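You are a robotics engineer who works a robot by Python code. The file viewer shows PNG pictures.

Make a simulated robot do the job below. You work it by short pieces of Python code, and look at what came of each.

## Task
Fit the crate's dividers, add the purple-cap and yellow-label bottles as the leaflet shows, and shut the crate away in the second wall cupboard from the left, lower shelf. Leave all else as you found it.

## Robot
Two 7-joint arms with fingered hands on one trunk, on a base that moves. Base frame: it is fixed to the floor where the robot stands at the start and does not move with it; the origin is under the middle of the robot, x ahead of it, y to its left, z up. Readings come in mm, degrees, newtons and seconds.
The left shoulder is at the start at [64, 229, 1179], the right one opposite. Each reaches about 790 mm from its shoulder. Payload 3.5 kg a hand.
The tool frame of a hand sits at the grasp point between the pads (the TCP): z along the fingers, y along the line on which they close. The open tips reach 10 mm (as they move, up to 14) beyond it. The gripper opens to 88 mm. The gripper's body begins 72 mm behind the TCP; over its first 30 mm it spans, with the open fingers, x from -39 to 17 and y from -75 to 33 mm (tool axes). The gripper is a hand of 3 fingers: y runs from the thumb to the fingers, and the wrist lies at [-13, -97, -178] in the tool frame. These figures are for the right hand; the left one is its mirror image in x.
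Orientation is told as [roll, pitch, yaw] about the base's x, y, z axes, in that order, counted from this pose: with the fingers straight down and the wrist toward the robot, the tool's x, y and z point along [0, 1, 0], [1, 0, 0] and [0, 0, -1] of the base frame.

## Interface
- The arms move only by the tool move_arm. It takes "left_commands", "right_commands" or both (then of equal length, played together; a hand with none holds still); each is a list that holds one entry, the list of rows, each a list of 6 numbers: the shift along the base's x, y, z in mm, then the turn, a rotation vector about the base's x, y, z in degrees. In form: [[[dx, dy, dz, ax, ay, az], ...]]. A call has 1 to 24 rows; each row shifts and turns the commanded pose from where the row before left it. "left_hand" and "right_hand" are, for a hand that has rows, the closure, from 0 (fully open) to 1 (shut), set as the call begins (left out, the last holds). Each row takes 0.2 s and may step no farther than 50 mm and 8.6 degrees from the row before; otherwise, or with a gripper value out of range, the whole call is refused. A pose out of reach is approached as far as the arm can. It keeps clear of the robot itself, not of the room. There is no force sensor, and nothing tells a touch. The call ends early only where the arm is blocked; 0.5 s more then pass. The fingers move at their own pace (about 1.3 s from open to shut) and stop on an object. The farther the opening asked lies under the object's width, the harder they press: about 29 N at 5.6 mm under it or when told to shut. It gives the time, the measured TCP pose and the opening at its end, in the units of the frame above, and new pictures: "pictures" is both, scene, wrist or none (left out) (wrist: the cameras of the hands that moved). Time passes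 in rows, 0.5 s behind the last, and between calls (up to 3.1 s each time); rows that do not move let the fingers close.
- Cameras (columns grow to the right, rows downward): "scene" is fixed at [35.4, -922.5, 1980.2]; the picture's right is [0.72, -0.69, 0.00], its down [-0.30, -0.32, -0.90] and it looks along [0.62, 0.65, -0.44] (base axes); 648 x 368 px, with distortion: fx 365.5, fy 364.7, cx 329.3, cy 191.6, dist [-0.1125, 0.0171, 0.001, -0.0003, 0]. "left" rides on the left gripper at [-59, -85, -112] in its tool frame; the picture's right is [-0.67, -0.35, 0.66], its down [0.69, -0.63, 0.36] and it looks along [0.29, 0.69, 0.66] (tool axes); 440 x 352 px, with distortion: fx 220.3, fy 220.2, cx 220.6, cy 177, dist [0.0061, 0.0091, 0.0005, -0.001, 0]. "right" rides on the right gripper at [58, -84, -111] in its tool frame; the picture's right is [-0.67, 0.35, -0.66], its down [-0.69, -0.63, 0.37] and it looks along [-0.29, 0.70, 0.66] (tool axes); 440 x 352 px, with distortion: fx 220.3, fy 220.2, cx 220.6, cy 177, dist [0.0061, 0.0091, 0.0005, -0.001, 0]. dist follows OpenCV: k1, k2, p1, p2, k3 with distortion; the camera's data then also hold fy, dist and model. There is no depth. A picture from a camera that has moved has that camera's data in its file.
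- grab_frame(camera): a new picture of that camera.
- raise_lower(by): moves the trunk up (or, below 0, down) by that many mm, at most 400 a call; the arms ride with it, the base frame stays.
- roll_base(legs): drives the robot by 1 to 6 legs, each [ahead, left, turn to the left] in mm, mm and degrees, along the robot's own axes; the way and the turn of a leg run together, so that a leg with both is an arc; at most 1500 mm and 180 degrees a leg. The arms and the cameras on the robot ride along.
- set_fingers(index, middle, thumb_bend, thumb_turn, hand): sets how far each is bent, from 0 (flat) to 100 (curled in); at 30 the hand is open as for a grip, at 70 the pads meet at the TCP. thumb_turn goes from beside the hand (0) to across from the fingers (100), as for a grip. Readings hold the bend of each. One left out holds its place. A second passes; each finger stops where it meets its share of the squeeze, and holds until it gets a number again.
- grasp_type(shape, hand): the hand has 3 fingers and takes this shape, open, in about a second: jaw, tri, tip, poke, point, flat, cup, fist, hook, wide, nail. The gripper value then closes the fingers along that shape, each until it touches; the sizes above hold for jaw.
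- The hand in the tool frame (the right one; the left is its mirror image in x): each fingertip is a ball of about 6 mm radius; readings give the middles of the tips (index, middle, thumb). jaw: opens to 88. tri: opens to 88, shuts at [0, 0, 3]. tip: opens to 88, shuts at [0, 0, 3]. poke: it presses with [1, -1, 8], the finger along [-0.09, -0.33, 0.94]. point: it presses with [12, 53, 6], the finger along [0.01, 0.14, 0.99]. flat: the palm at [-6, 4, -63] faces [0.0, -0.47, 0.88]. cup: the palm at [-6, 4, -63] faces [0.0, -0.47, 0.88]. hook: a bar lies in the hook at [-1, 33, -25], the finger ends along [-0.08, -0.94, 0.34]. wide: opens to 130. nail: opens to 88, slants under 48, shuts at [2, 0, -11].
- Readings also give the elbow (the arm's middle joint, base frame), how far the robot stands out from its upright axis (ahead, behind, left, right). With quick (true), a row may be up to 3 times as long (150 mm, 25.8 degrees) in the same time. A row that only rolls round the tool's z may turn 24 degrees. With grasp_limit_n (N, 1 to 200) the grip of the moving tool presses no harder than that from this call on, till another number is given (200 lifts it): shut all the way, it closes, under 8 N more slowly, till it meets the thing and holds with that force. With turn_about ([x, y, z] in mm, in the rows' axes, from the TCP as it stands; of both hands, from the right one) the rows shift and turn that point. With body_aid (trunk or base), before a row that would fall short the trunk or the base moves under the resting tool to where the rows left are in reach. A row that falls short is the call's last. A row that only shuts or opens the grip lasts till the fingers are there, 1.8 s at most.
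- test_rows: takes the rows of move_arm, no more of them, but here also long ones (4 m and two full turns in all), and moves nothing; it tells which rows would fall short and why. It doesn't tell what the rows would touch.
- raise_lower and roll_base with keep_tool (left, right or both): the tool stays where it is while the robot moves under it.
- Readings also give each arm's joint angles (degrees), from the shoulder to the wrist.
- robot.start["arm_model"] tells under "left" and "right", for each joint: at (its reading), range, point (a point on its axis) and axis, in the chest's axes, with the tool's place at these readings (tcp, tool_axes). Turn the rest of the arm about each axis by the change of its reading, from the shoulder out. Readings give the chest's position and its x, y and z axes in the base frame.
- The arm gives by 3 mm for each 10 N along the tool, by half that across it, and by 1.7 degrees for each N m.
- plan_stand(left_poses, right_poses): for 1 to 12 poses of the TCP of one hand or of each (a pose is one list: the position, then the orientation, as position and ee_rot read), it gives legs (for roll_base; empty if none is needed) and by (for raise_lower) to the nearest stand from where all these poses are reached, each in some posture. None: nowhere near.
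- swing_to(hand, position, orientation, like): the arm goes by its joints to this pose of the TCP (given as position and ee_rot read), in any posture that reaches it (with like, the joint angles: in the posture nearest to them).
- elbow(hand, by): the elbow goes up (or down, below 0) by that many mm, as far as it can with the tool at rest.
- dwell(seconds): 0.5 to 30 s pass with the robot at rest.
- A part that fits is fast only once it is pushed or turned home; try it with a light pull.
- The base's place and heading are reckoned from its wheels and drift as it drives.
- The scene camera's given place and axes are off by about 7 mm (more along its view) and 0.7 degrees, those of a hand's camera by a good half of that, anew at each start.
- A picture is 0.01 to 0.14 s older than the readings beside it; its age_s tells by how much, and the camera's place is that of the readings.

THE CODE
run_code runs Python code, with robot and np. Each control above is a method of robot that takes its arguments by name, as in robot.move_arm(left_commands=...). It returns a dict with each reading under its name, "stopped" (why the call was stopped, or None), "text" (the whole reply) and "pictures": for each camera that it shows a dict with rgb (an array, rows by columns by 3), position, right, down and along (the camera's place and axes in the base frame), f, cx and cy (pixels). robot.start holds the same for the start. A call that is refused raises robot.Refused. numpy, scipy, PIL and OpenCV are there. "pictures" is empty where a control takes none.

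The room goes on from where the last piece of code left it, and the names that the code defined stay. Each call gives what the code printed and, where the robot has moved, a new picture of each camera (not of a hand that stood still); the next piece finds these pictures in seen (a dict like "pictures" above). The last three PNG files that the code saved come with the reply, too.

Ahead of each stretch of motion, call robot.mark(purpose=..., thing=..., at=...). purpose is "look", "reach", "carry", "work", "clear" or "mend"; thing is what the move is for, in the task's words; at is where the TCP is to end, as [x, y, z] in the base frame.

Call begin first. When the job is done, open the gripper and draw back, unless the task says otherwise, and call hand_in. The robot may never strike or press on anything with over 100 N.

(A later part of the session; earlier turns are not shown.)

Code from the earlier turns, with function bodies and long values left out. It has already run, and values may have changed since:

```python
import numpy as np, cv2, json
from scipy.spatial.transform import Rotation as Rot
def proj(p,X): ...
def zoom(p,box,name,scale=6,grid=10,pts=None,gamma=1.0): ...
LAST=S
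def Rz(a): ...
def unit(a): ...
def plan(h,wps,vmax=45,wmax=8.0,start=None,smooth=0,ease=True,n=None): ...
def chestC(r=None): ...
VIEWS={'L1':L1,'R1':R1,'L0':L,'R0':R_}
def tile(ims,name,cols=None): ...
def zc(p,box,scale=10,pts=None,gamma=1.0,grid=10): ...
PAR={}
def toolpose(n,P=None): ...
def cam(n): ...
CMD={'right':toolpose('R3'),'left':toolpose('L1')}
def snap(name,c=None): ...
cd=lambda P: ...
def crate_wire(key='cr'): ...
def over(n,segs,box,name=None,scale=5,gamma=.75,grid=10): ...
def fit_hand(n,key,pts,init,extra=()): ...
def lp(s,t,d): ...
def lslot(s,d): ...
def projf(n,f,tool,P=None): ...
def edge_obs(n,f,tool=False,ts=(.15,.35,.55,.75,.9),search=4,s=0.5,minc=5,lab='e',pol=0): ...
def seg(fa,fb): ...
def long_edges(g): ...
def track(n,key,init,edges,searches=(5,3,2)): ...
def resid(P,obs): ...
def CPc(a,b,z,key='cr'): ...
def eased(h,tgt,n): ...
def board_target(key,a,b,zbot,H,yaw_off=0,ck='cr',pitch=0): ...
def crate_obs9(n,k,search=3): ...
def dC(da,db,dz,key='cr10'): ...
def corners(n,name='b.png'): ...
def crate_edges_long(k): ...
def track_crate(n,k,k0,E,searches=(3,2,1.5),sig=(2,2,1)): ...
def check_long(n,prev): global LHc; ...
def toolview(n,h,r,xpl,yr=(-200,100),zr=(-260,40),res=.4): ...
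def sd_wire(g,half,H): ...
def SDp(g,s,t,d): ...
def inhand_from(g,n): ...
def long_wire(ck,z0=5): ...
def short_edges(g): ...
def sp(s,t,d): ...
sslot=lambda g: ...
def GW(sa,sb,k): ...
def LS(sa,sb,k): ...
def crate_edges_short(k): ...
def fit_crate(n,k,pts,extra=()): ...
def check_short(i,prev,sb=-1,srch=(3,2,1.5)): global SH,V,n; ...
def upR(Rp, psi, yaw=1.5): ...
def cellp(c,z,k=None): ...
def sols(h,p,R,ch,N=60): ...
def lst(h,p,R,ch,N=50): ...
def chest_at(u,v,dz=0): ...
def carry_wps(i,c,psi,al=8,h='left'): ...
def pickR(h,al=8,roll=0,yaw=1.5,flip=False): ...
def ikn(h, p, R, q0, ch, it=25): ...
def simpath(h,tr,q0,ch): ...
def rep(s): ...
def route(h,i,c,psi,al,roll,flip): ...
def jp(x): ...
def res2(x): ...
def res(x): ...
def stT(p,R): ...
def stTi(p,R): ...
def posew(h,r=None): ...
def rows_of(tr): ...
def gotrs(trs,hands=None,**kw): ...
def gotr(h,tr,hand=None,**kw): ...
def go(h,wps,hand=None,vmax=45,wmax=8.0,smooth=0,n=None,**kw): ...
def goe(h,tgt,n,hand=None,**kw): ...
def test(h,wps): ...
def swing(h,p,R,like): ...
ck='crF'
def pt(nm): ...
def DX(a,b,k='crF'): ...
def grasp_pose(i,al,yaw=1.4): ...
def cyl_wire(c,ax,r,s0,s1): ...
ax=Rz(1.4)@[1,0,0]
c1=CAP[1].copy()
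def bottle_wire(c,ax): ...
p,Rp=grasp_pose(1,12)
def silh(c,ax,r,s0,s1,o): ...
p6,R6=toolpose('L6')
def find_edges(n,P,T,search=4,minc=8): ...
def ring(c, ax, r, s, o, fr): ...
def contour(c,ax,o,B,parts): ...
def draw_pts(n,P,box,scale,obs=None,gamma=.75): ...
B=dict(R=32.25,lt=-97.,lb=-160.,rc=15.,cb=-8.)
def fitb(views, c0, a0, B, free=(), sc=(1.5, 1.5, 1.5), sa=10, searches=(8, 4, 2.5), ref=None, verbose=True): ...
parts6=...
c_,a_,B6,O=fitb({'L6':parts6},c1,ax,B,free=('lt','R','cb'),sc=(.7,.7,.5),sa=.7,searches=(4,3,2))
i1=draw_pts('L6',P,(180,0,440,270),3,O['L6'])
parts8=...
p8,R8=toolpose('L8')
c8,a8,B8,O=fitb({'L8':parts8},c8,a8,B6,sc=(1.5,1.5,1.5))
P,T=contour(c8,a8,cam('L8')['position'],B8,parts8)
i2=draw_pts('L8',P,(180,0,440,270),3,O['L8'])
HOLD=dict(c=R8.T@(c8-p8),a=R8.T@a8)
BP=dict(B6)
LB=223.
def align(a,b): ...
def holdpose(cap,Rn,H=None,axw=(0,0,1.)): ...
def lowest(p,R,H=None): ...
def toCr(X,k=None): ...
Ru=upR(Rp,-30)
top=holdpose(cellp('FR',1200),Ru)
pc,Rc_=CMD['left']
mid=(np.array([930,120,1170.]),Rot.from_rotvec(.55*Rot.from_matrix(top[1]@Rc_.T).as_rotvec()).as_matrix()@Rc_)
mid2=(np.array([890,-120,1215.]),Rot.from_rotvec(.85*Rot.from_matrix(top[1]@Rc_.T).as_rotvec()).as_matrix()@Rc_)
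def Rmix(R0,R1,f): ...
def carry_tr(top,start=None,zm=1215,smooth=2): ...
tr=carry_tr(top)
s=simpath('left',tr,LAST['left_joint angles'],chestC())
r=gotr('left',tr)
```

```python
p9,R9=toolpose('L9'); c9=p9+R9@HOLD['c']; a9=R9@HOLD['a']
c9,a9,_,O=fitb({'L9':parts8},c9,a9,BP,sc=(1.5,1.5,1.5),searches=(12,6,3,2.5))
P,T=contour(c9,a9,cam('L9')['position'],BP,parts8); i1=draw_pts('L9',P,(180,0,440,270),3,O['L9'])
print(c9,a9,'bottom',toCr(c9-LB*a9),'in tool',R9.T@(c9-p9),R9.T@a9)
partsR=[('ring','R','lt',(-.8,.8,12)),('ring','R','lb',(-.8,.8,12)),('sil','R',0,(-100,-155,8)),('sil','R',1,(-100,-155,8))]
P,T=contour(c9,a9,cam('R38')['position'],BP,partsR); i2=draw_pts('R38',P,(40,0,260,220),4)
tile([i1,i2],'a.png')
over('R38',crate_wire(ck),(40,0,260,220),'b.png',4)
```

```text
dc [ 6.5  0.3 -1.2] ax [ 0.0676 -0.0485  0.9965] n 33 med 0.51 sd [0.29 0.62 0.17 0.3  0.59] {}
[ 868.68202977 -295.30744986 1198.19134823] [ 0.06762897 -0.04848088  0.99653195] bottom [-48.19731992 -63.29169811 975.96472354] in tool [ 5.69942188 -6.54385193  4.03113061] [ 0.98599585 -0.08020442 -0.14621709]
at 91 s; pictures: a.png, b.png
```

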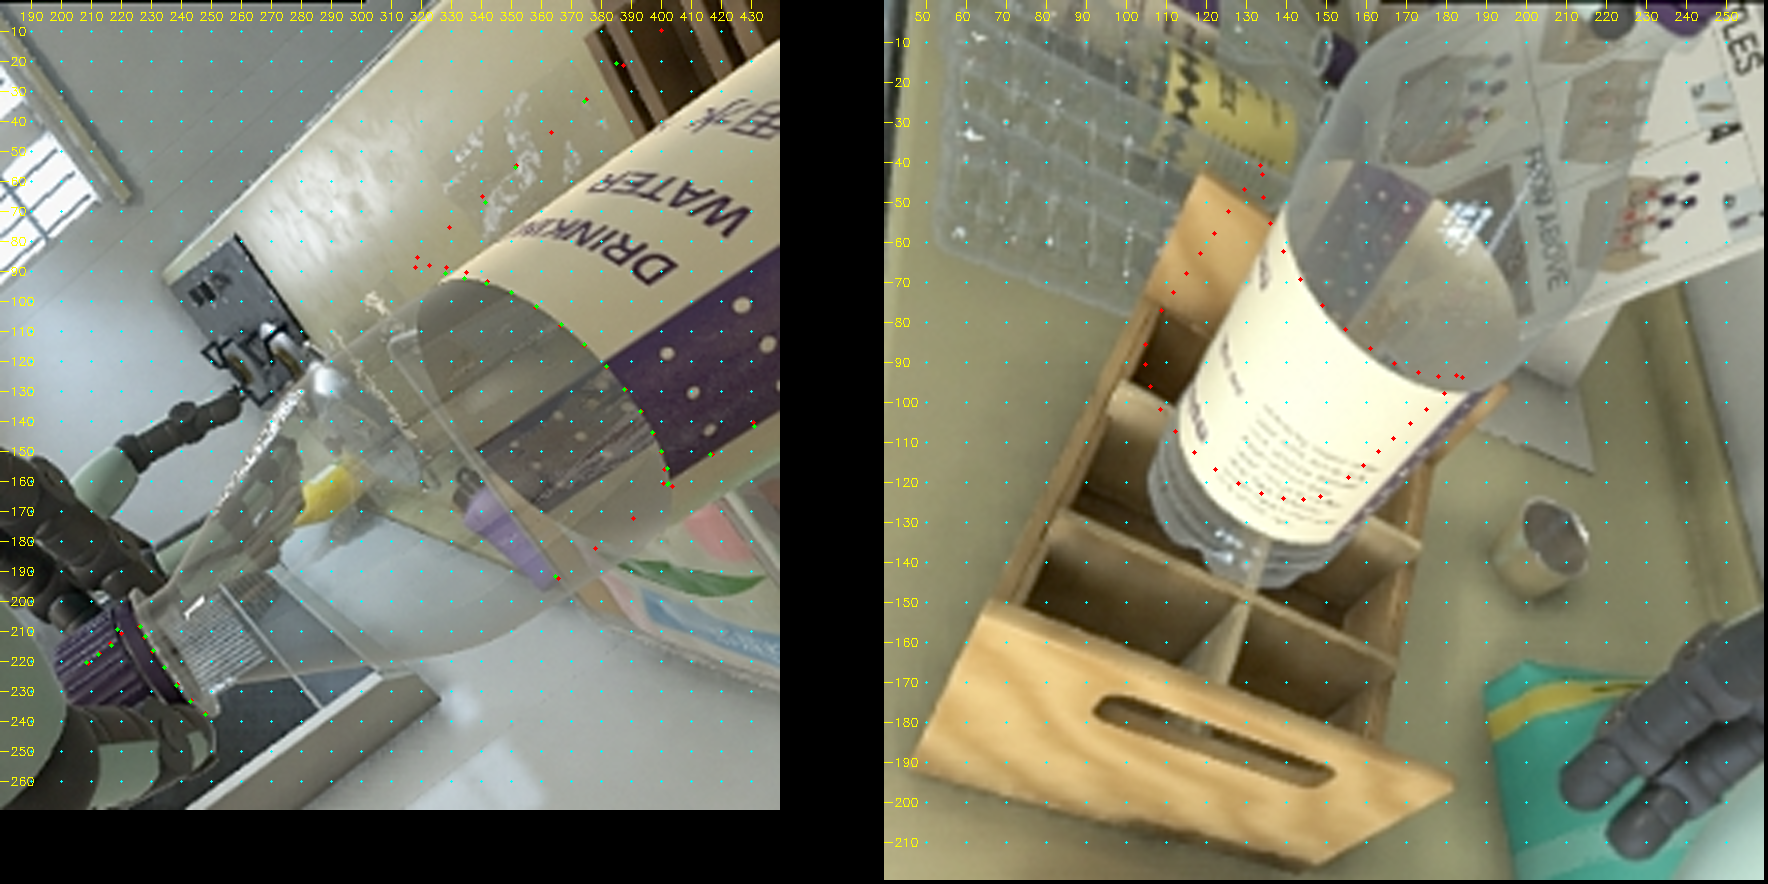

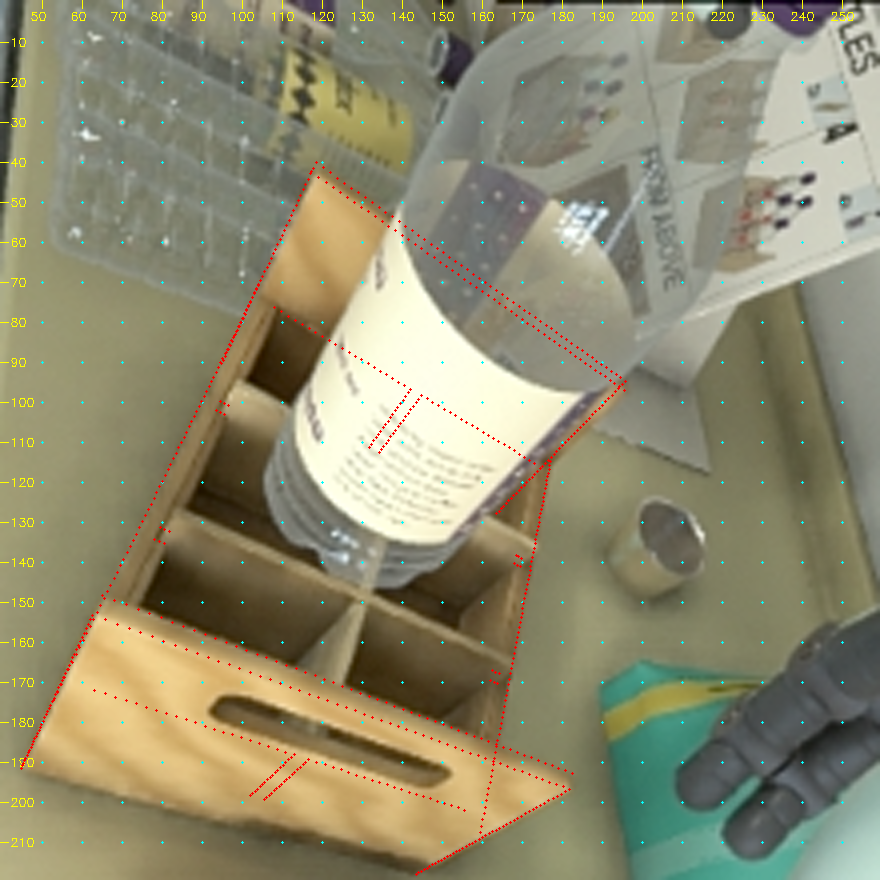

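```python
from scipy.ndimage import gaussian_filter
def gradim(n,s=1.2):
    im=VIEWS[n]['rgb'].astype(float)
    gx=np.stack([gaussian_filter(im[...,j],s,order=(0,1)) for j in range(3)],-1); gy=np.stack([gaussian_filter(im[...,j],s,order=(1,0)) for j in range(3)],-1); return gx,gy
def initb(views,c0,a0,B,rng=9,step=.75,dcs=None):
    G={n:gradim(n) for n in views}; C={n:cam(n) for n in views}; e1=unit(np.cross(a0,[0.1,1,0.1])); e2=np.cross(a0,e1); best=[]
    dcs=dcs or [np.zeros(3)]
    for dc in dcs:
      for i in np.arange(-rng,rng+.1,step):
        for j in np.arange(-rng,rng+.1,step):
            a=unit(a0+np.radians(i)*e1+np.radians(j)*e2); sc=0
            for n,parts in views.items():
                P,T=contour(c0+dc,a,C[n]['position'],B,parts); uv=proj(C[n],P); t=proj(C[n],P+T*.5)-uv; t/=np.linalg.norm(t,axis=1)[:,None]
                ok=(uv[:,0]>1)&(uv[:,0]<438)&(uv[:,1]>1)&(uv[:,1]<350); x=np.round(uv[ok]).astype(int); t=t[ok]
                g=np.linalg.norm(-G[n][0][x[:,1],x[:,0]]*t[:,1:2]+G[n][1][x[:,1],x[:,0]]*t[:,:1],axis=1); sc+=np.minimum(g,25).sum()
            best.append((sc,i,j,c0+dc,a))
    best.sort(key=lambda b:-b[0]); print([(round(b[0]),b[1],b[2]) for b in best[:4]]); return best[0][3],best[0][4]
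BP['lb']=-175.
partsL=[('ring','R','lt',(-.8,.8,16)),('sil','R',0,(-100,-150,8)),('sil','R',1,(-85,-115,5)),('sil','rc',0,(-6,4,4)),('ring','rc','cb',(-.4,.7,7))]
partsR0=[('ring','R','lt',(-.8,.8,12)),('sil','R',0,(-100,-165,8)),('sil','R',1,(-100,-165,8))]
c9,a9=initb({'L9':partsL,'R38':partsR0},p9+R9@HOLD['c'],R9@HOLD['a'],BP)
c9,a9,_,O=fitb({'L9':partsL,'R38':partsR0},c9,a9,BP,sc=(2,2,2),searches=(4,3,2.5))
c9,a9,B9,O=fitb({'L9':partsL,'R38':partsR},c9,a9,BP,free=('lb',),sc=(2,2,2),searches=(5,3,2.5))
P,T=contour(c9,a9,cam('L9')['position'],B9,partsL); i1=draw_pts('L9',P,(180,0,440,270),3,O['L9'])
print(c9,a9,'cap',toCr(c9),'bottom',toCr(c9-LB*a9),'in tool',R9.T@(c9-p9),R9.T@a9)
P,T=contour(c9,a9,cam('R38')['position'],B9,partsR+[('ring','R','bb',(-1,1,20))] if B9.update(bb=-215) is None else 0); i2=draw_pts('R38',P,(40,0,260,220),4,O['R38'])
tile([i1,i2],'a.png')
```

```text
[(970, np.float64(3.75), np.float64(2.25)), (920, np.float64(3.75), np.float64(3.0)), (914, np.float64(3.0), np.float64(4.5)), (889, np.float64(4.5), np.float64(0.0))]
dc [-0.2 -0.7 -1.5] ax [-0.0704 -0.0542  0.996 ] n 60 med 0.47 sd [0.29 0.53 0.21 0.16 0.32] {}
dc [ 0.2 -0.7 -0.1] ax [-0.0678 -0.0641  0.9956] n 77 med 0.42 sd [0.29 0.53 0.23 0.15 0.27 0.6 ] {'lb': np.float64(-181.1)}
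[ 862.17476186 -296.91190386 1197.76626774] [-0.06781945 -0.06414647  0.99563334] cap [ -36.73404574  -73.10271682 1197.76626774] bottom [-25.77009829 -55.40687978 975.74003234] in tool [ 4.58184579 -1.89211979 -0.68182109] [ 9.67096057e-01  6.00356464e-04 -2.54410801e-01]
at 91 s; pictures: a.png
```

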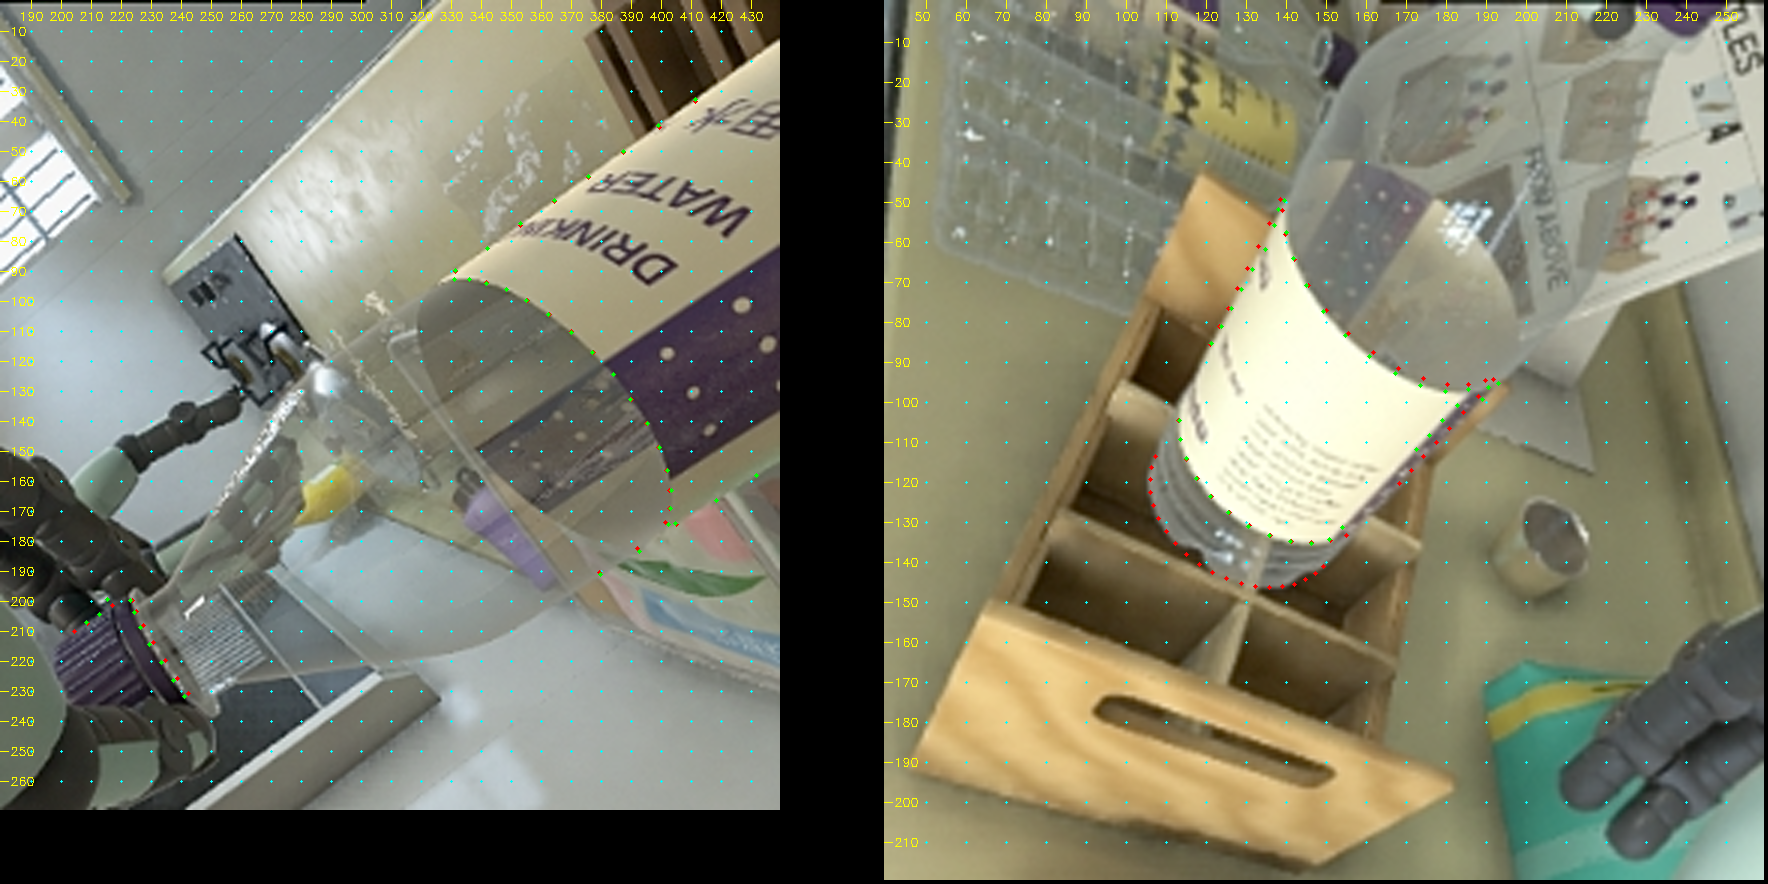

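```python
for vs,fr in [({'L9':partsL,'R38':partsR},('lb','R','lt')),({'L9':partsL},()),({'R38':partsR},('lb',)),({'L9':partsL[:3],'R38':partsR},('lb','R'))]:
    c,a,Bq,O=fitb(vs,c9,a9,B9,free=fr,sc=(2,2,1),searches=(4,3,2.5))
    print('   cap',toCr(c).round(1),'bottom',toCr(c-LB*a).round(1),'in tool',(R9.T@(c-p9)).round(1),(R9.T@a).round(3))
box=(170,170,280,270)
tile([zc(VIEWS[n],box,6,None,.7,10) for n in ('L8','L9')],'a.png')
```

```text
dc [ 1.3 -1.5  1. ] ax [-0.0601 -0.0673  0.9959] n 72 med 0.14 sd [0.29 0.38 0.14 0.16 0.24 0.62 0.1  0.22] {'lb': np.float64(-180.6), 'R': np.float64(31.4), 'lt': np.float64(-96.8)}
   cap [ -35.1  -74.2 1198.7] bottom [-26.  -56.2 976.6] in tool [ 6.  -1.4  0.9] [ 0.969 -0.001 -0.246]
dc [-0.4  1.   0.6] ax [-0.0674 -0.0624  0.9958] n 38 med 0.21 sd [0.25 0.53 0.14 0.2  0.42] {}
   cap [ -37.4  -72.3 1198.4] bottom [-26.4 -55.  976.3] in tool [ 4.9 -2.6 -1.6] [ 0.967 -0.001 -0.255]
dc [ 2.  -0.9 -4.8] ax [-0.0759 -0.1205  0.9898] n 40 med 0.37 sd [1.11 2.01 1.28 0.44 1.05 3.39] {'lb': np.float64(-190.0)}
   cap [ -34.6  -73.5 1193. ] bottom [-25.1 -43.2 972.3] in tool [ 0.4 -1.7  2.5] [ 0.971  0.054 -0.234]
dc [ 1.6 -1.3 -0.8] ax [-0.0578 -0.0676  0.996 ] n 63 med 0.16 sd [0.31 0.35 0.16 0.17 0.24 0.6  0.11] {'lb': np.float64(-179.0), 'R': np.float64(31.3)}
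   cap [ -34.9  -73.9 1196.9] bottom [-26.3 -56.1 974.8] in tool [ 4.3 -1.5  1.5] [ 0.97  -0.001 -0.244]
at 91 s; pictures: a.png
```

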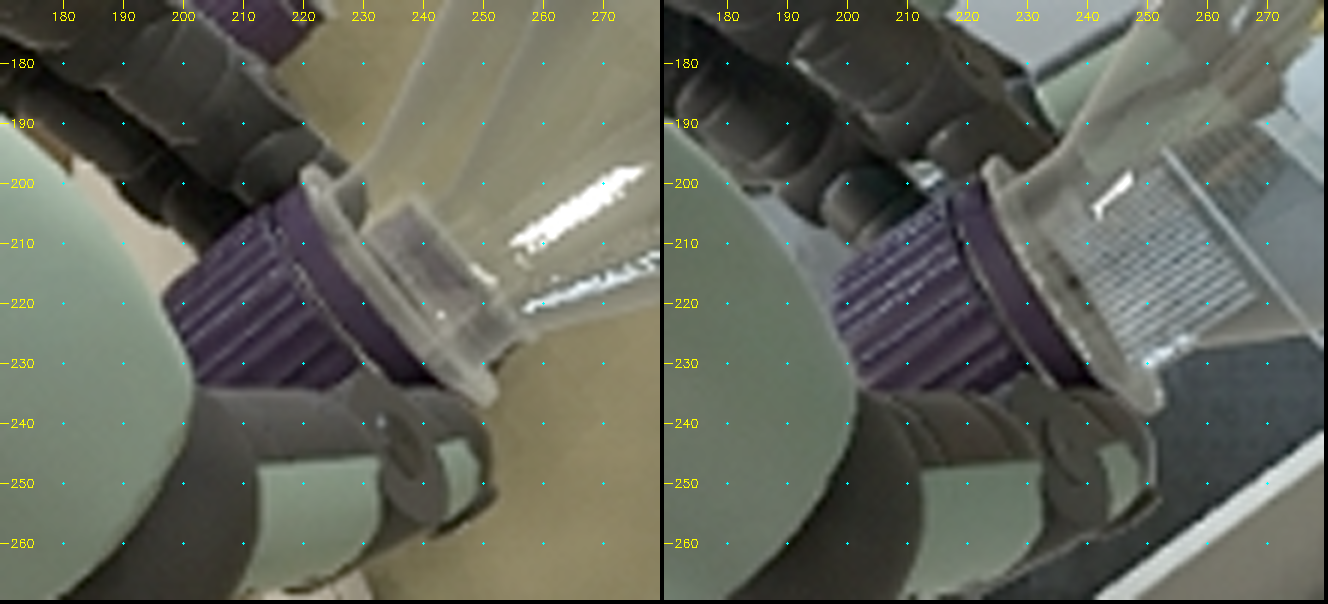

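```python
c9,a9,BP,O=fitb({'L9':partsL,'R38':partsR},c9,a9,B9,free=('lb','R','lt'),sc=(2,2,1),searches=(4,3,2.5))
def set_hold(n,c,a):
    # relative to the commanded pose
    p,R=toolpose(n); HOLD.update(c=R.T@(c-p),a=R.T@a); print('tool-cmd',(p-CMD['left'][0]).round(1),np.degrees(Rot.from_matrix(R@CMD['left'][1].T).as_rotvec()).round(2),'HOLD',HOLD['c'].round(1),HOLD['a'].round(3))
def set_hold_cmd(c,a):
    p,R=CMD['left']; HOLD.update(c=R.T@(c-p),a=R.T@a); print('HOLD',HOLD['c'].round(1),HOLD['a'].round(3))
set_hold('L9',c9,a9); set_hold_cmd(c9,a9)
tg=holdpose(cellp('FR',904+LB+10),CMD['left'][1])
r=goe('left',tg,4)
def measure(nl,nr,B=None,pl=None,pr=None,init=False,png='a.png'):
    B=B or BP; pl=pl or partsL; pr=pr or partsR
    snap(nl); snap(nr); p,R=CMD['left']; c=p+R@HOLD['c']; a=R@HOLD['a']; vs={nl:pl,nr:pr}
    if init: c,a=initb(vs,c,a,B)
    c,a,_,O=fitb(vs,c,a,B,sc=(2,2,2),searches=(5,3,2.5))
    print('cap',toCr(c).round(1),'bottom',toCr(c-LB*a).round(1))
    P,T=contour(c,a,cam(nl)['position'],B,pl); i1=draw_pts(nl,P,(180,0,440,270),3,O[nl])
    P,T=contour(c,a,cam(nr)['position'],B,pr); i2=draw_pts(nr,P,(40,0,260,220),4,O[nr]); tile([i1,i2],png)
    return c,a
c,a=measure('L10','R39')
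```

```text
dc [ 1.3 -1.5  1. ] ax [-0.0601 -0.0673  0.9959] n 72 med 0.14 sd [0.29 0.38 0.14 0.16 0.24 0.62 0.1  0.22] {'lb': np.float64(-180.6), 'R': np.float64(31.4), 'lt': np.float64(-96.8)}
tool-cmd [ 0.2  1.1 -0.6] [-0.2   0.11  0.19] HOLD [ 6.  -1.4  0.9] [ 0.969 -0.001 -0.246]
HOLD [ 5.2 -2.4  0.7] [ 0.969 -0.005 -0.246]
t 92.2 stopped None
left C [ 860.1 -298.2 1131.8] gap 19.8 z [ 0.842 -0.48  -0.247] y [-0.497 -0.868 -0.005] q [96.6, -0.9, -61.8, 91.1, 36.9, -54.3, -7.1] elbow [ 816.7  145.2 1133.7]
  read-cmd [ 0.3 -1.4 -0.3] [0.06 0.02 0.23]
dc [-0.  -3.  -0.2] ax [ 0.0096 -0.0088  0.9999] n 78 med 0.34 sd [0.26 0.33 0.1  0.15 0.21] {}
cap [ -36.2  -75.9 1136.8] bottom [-38.8 -74.6 913.8]
at 92 s; pictures: scene, left, a.png
```

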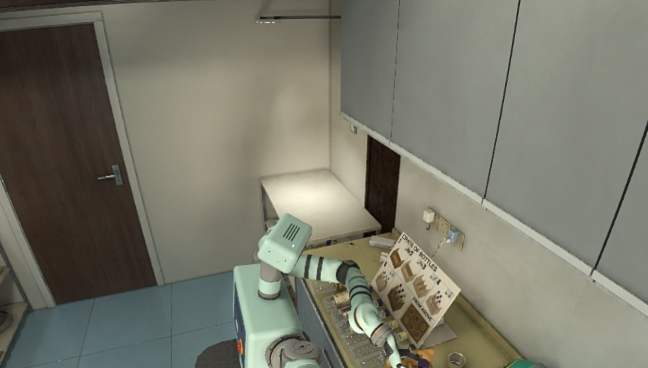

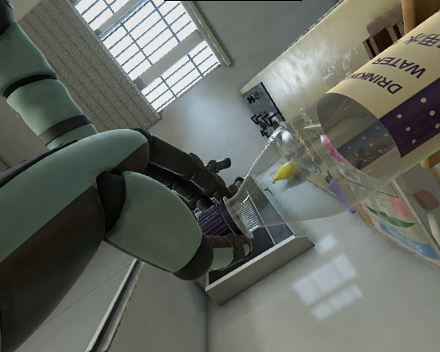

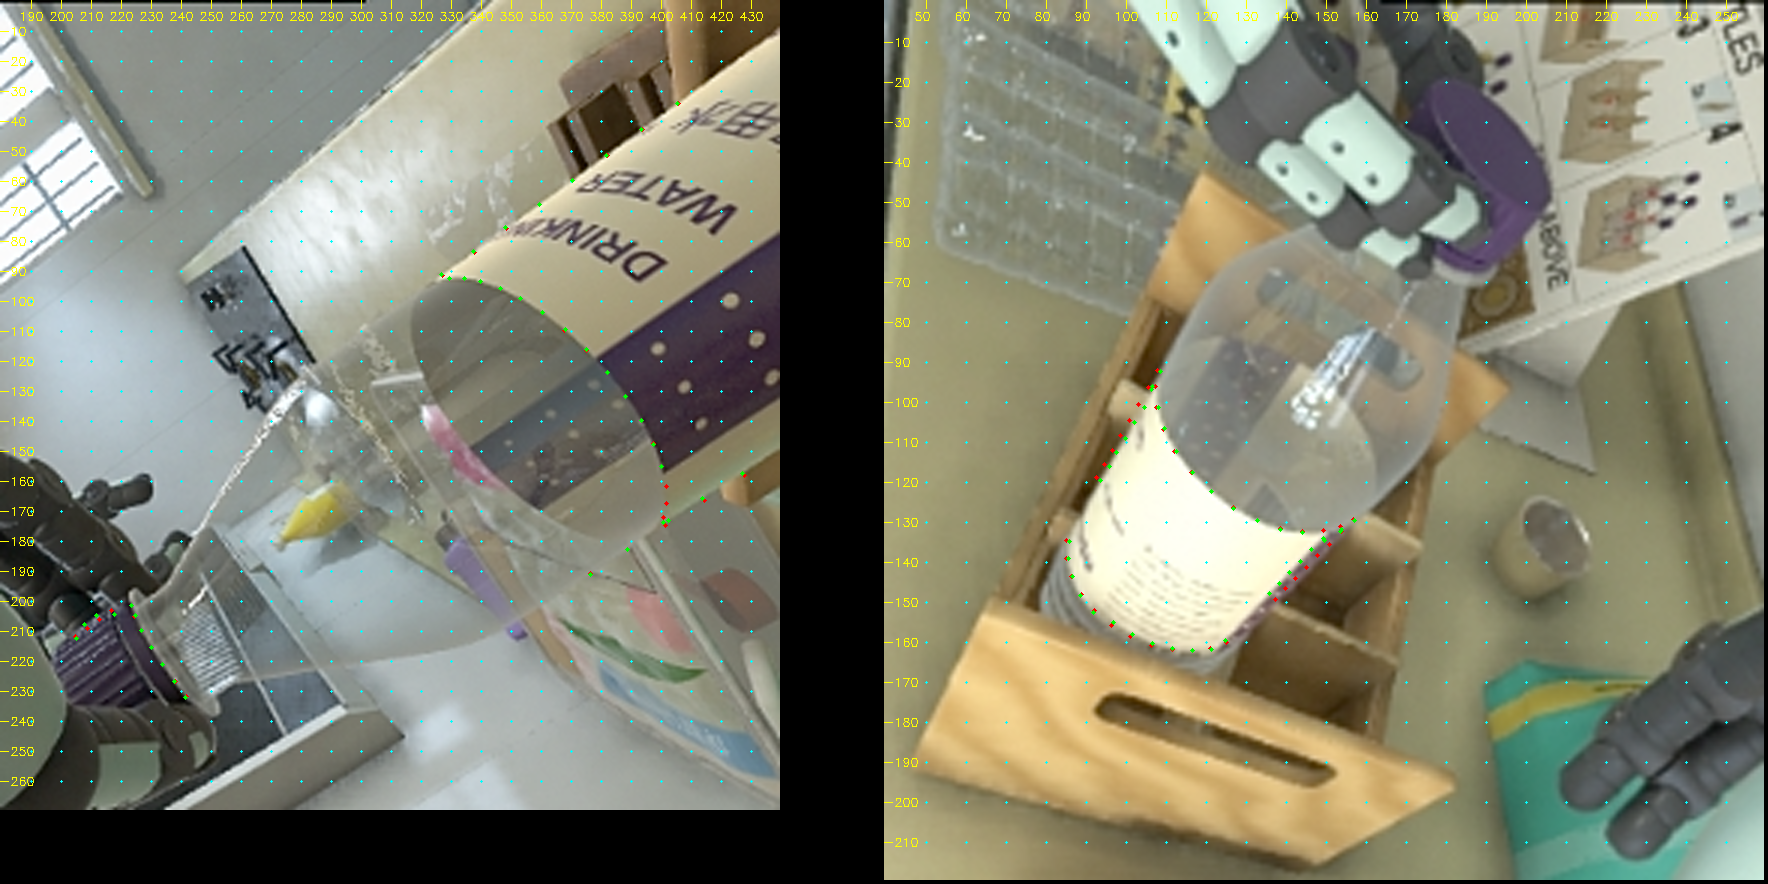

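```python
set_hold_cmd(c,a)
R_=CMD['left'][1]
w=[holdpose(cellp('FR',1130),R_),holdpose(cellp('FR',1100),R_)]
r=go('left',w,vmax=12)
c,a=measure('L11','R40')
print('in tool',(CMD['left'][1].T@(c-CMD['left'][0])).round(1),(CMD['left'][1].T@a).round(3))
```

```text
HOLD [5.4 0.2 2.2] [ 0.972 -0.002 -0.234]
t 93.5 stopped None
left C [ 860.8 -295.2 1095.8] gap 19.6 z [ 0.843 -0.481 -0.24 ] y [-0.495 -0.869 -0.002] q [91.0, -1.4, -64.6, 92.1, 30.1, -52.5, -6.4] elbow [ 813.7  151.7 1099.8]
  read-cmd [ 0.8 -1.3  0.5] [0.19 0.33 0.33]
dc [ 1.6 -0.5  0.6] ax [-0.002  -0.016   0.9999] n 76 med 0.52 sd [0.23 0.42 0.12 0.15 0.3 ] {}
cap [ -35.3  -73.1 1100.6] bottom [-35.8 -69.5 877.6]
in tool [ 6.3 -0.2  3.6] [ 0.974  0.013 -0.228]
at 93 s; pictures: scene, left, a.png
```

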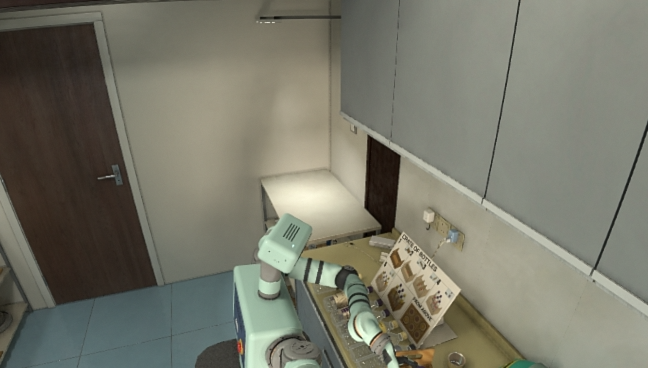

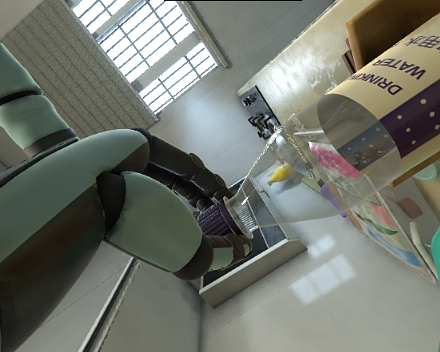

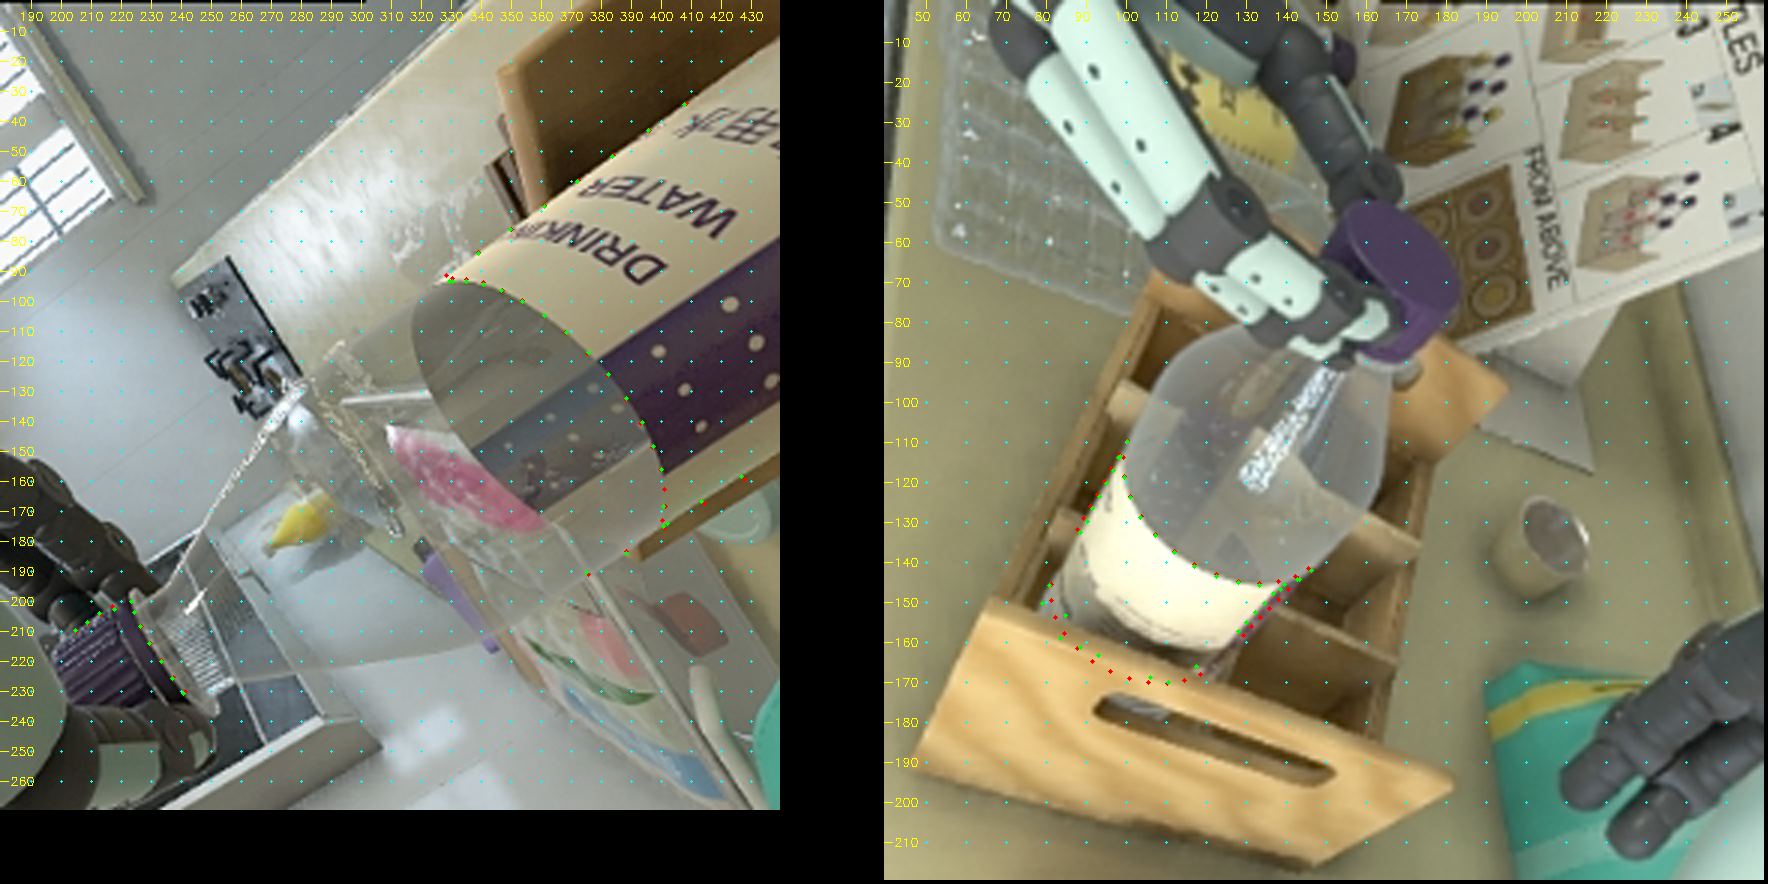

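```python
r=goe('left',holdpose(cellp('FR',1049),R_),4)
partsRt=[('ring','R','lt',(-.8,.8,12))]
c,a=measure('L12','R41',pr=partsRt)
print('in tool',(CMD['left'][1].T@(c-CMD['left'][0])).round(1),(CMD['left'][1].T@a).round(3))
box=(170,170,280,270)
tile([zc(VIEWS[n],box,6,None,.7,10) for n in ('L11','L12')],'b.png')
```

```text
t 94.7 stopped None
left C [ 861.  -295.4 1044.8] gap 19.7 z [ 0.843 -0.482 -0.239] y [-0.497 -0.868 -0.002] q [88.4, -1.4, -72.0, 90.7, 20.1, -48.2, 1.0] elbow [ 810.   156.3 1085.1]
  read-cmd [ 1.1 -1.6  0.5] [0.14 0.24 0.23]
dc [-0.1  1.3  0.4] ax [0.0016 0.016  0.9999] n 51 med 0.18 sd [0.26 0.52 0.12 0.19 0.39] {}
cap [ -37.5  -71.8 1049.4] bottom [-36.9 -75.3 826.5]
in tool [ 5.6 -0.8  1.3] [ 0.971 -0.016 -0.24 ]
at 95 s; pictures: scene, left, a.png, b.png
```

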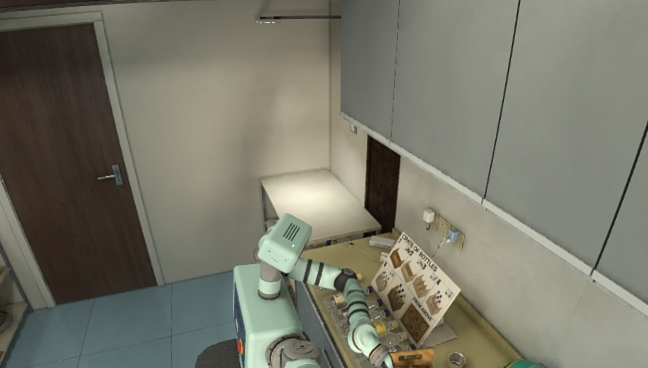

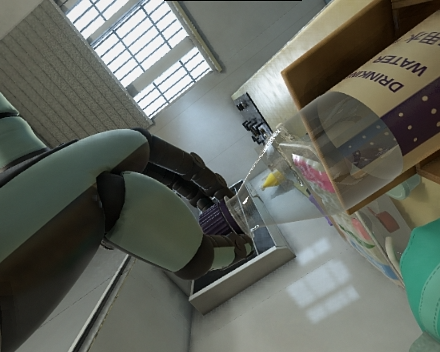

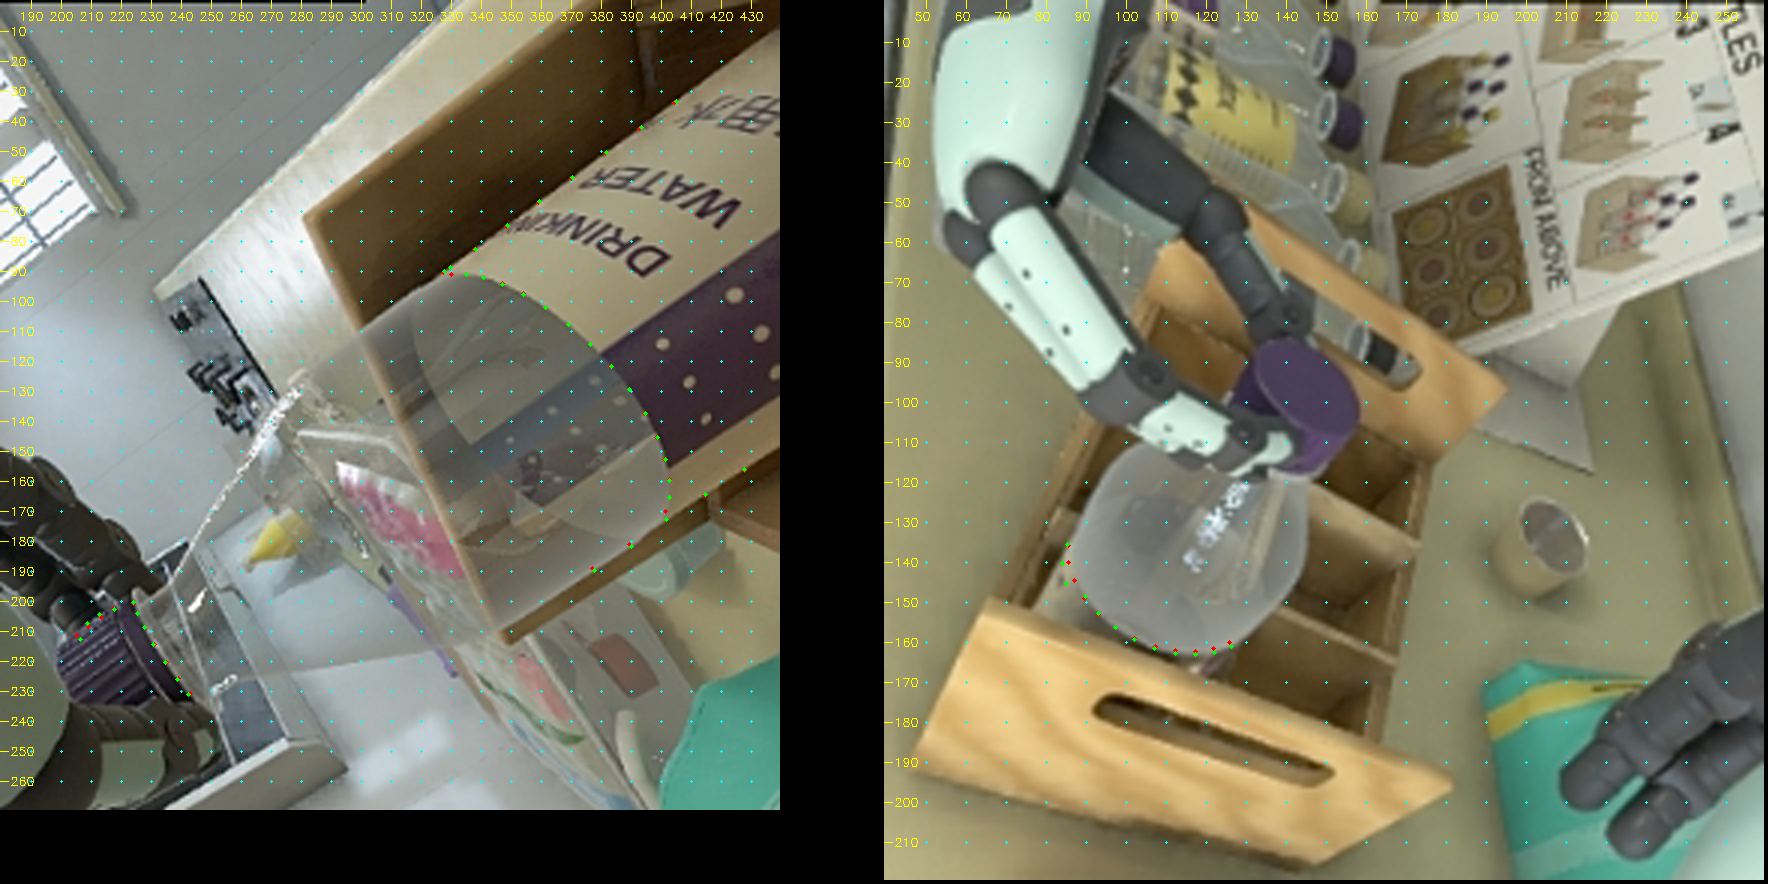

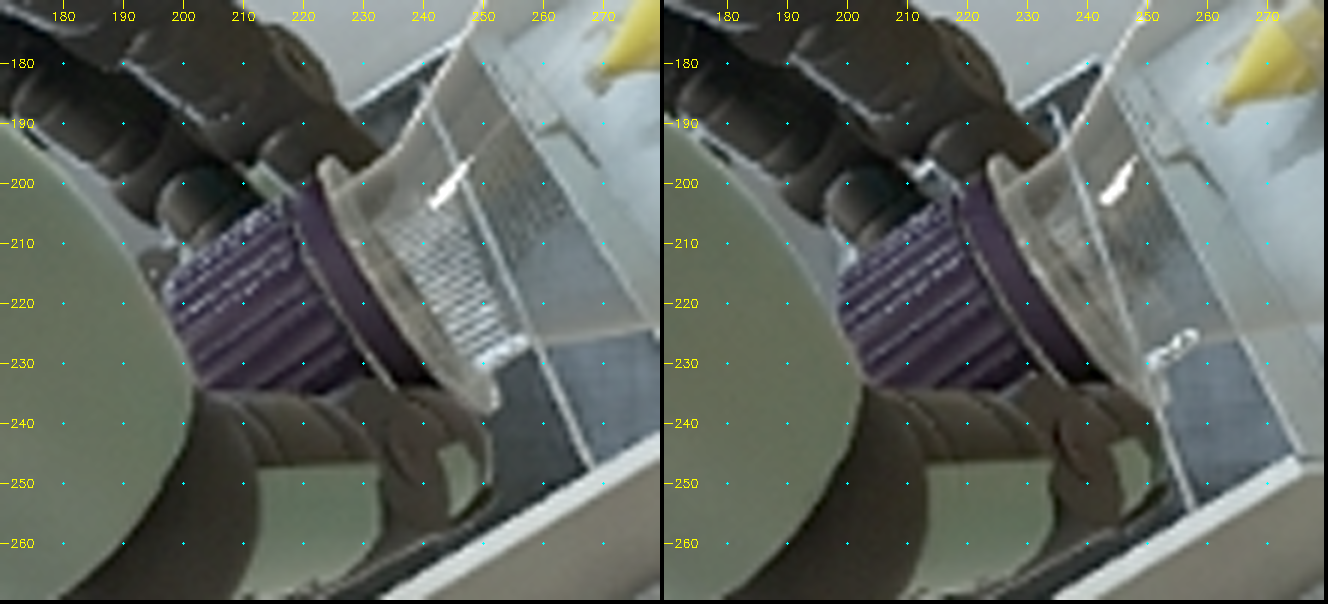

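```python
box=(40,0,180,100)
tile([zc(VIEWS[n],box,6,None,.8,10) for n in ('R36','R37','R38','R39')],'a.png',2)
box=(110,0,350,200)
tile([zc(VIEWS[n],box,4,None,.8,10) for n in ('L6','L7')],'b.png',2)
```

```text
at 95 s; pictures: a.png, b.png
```

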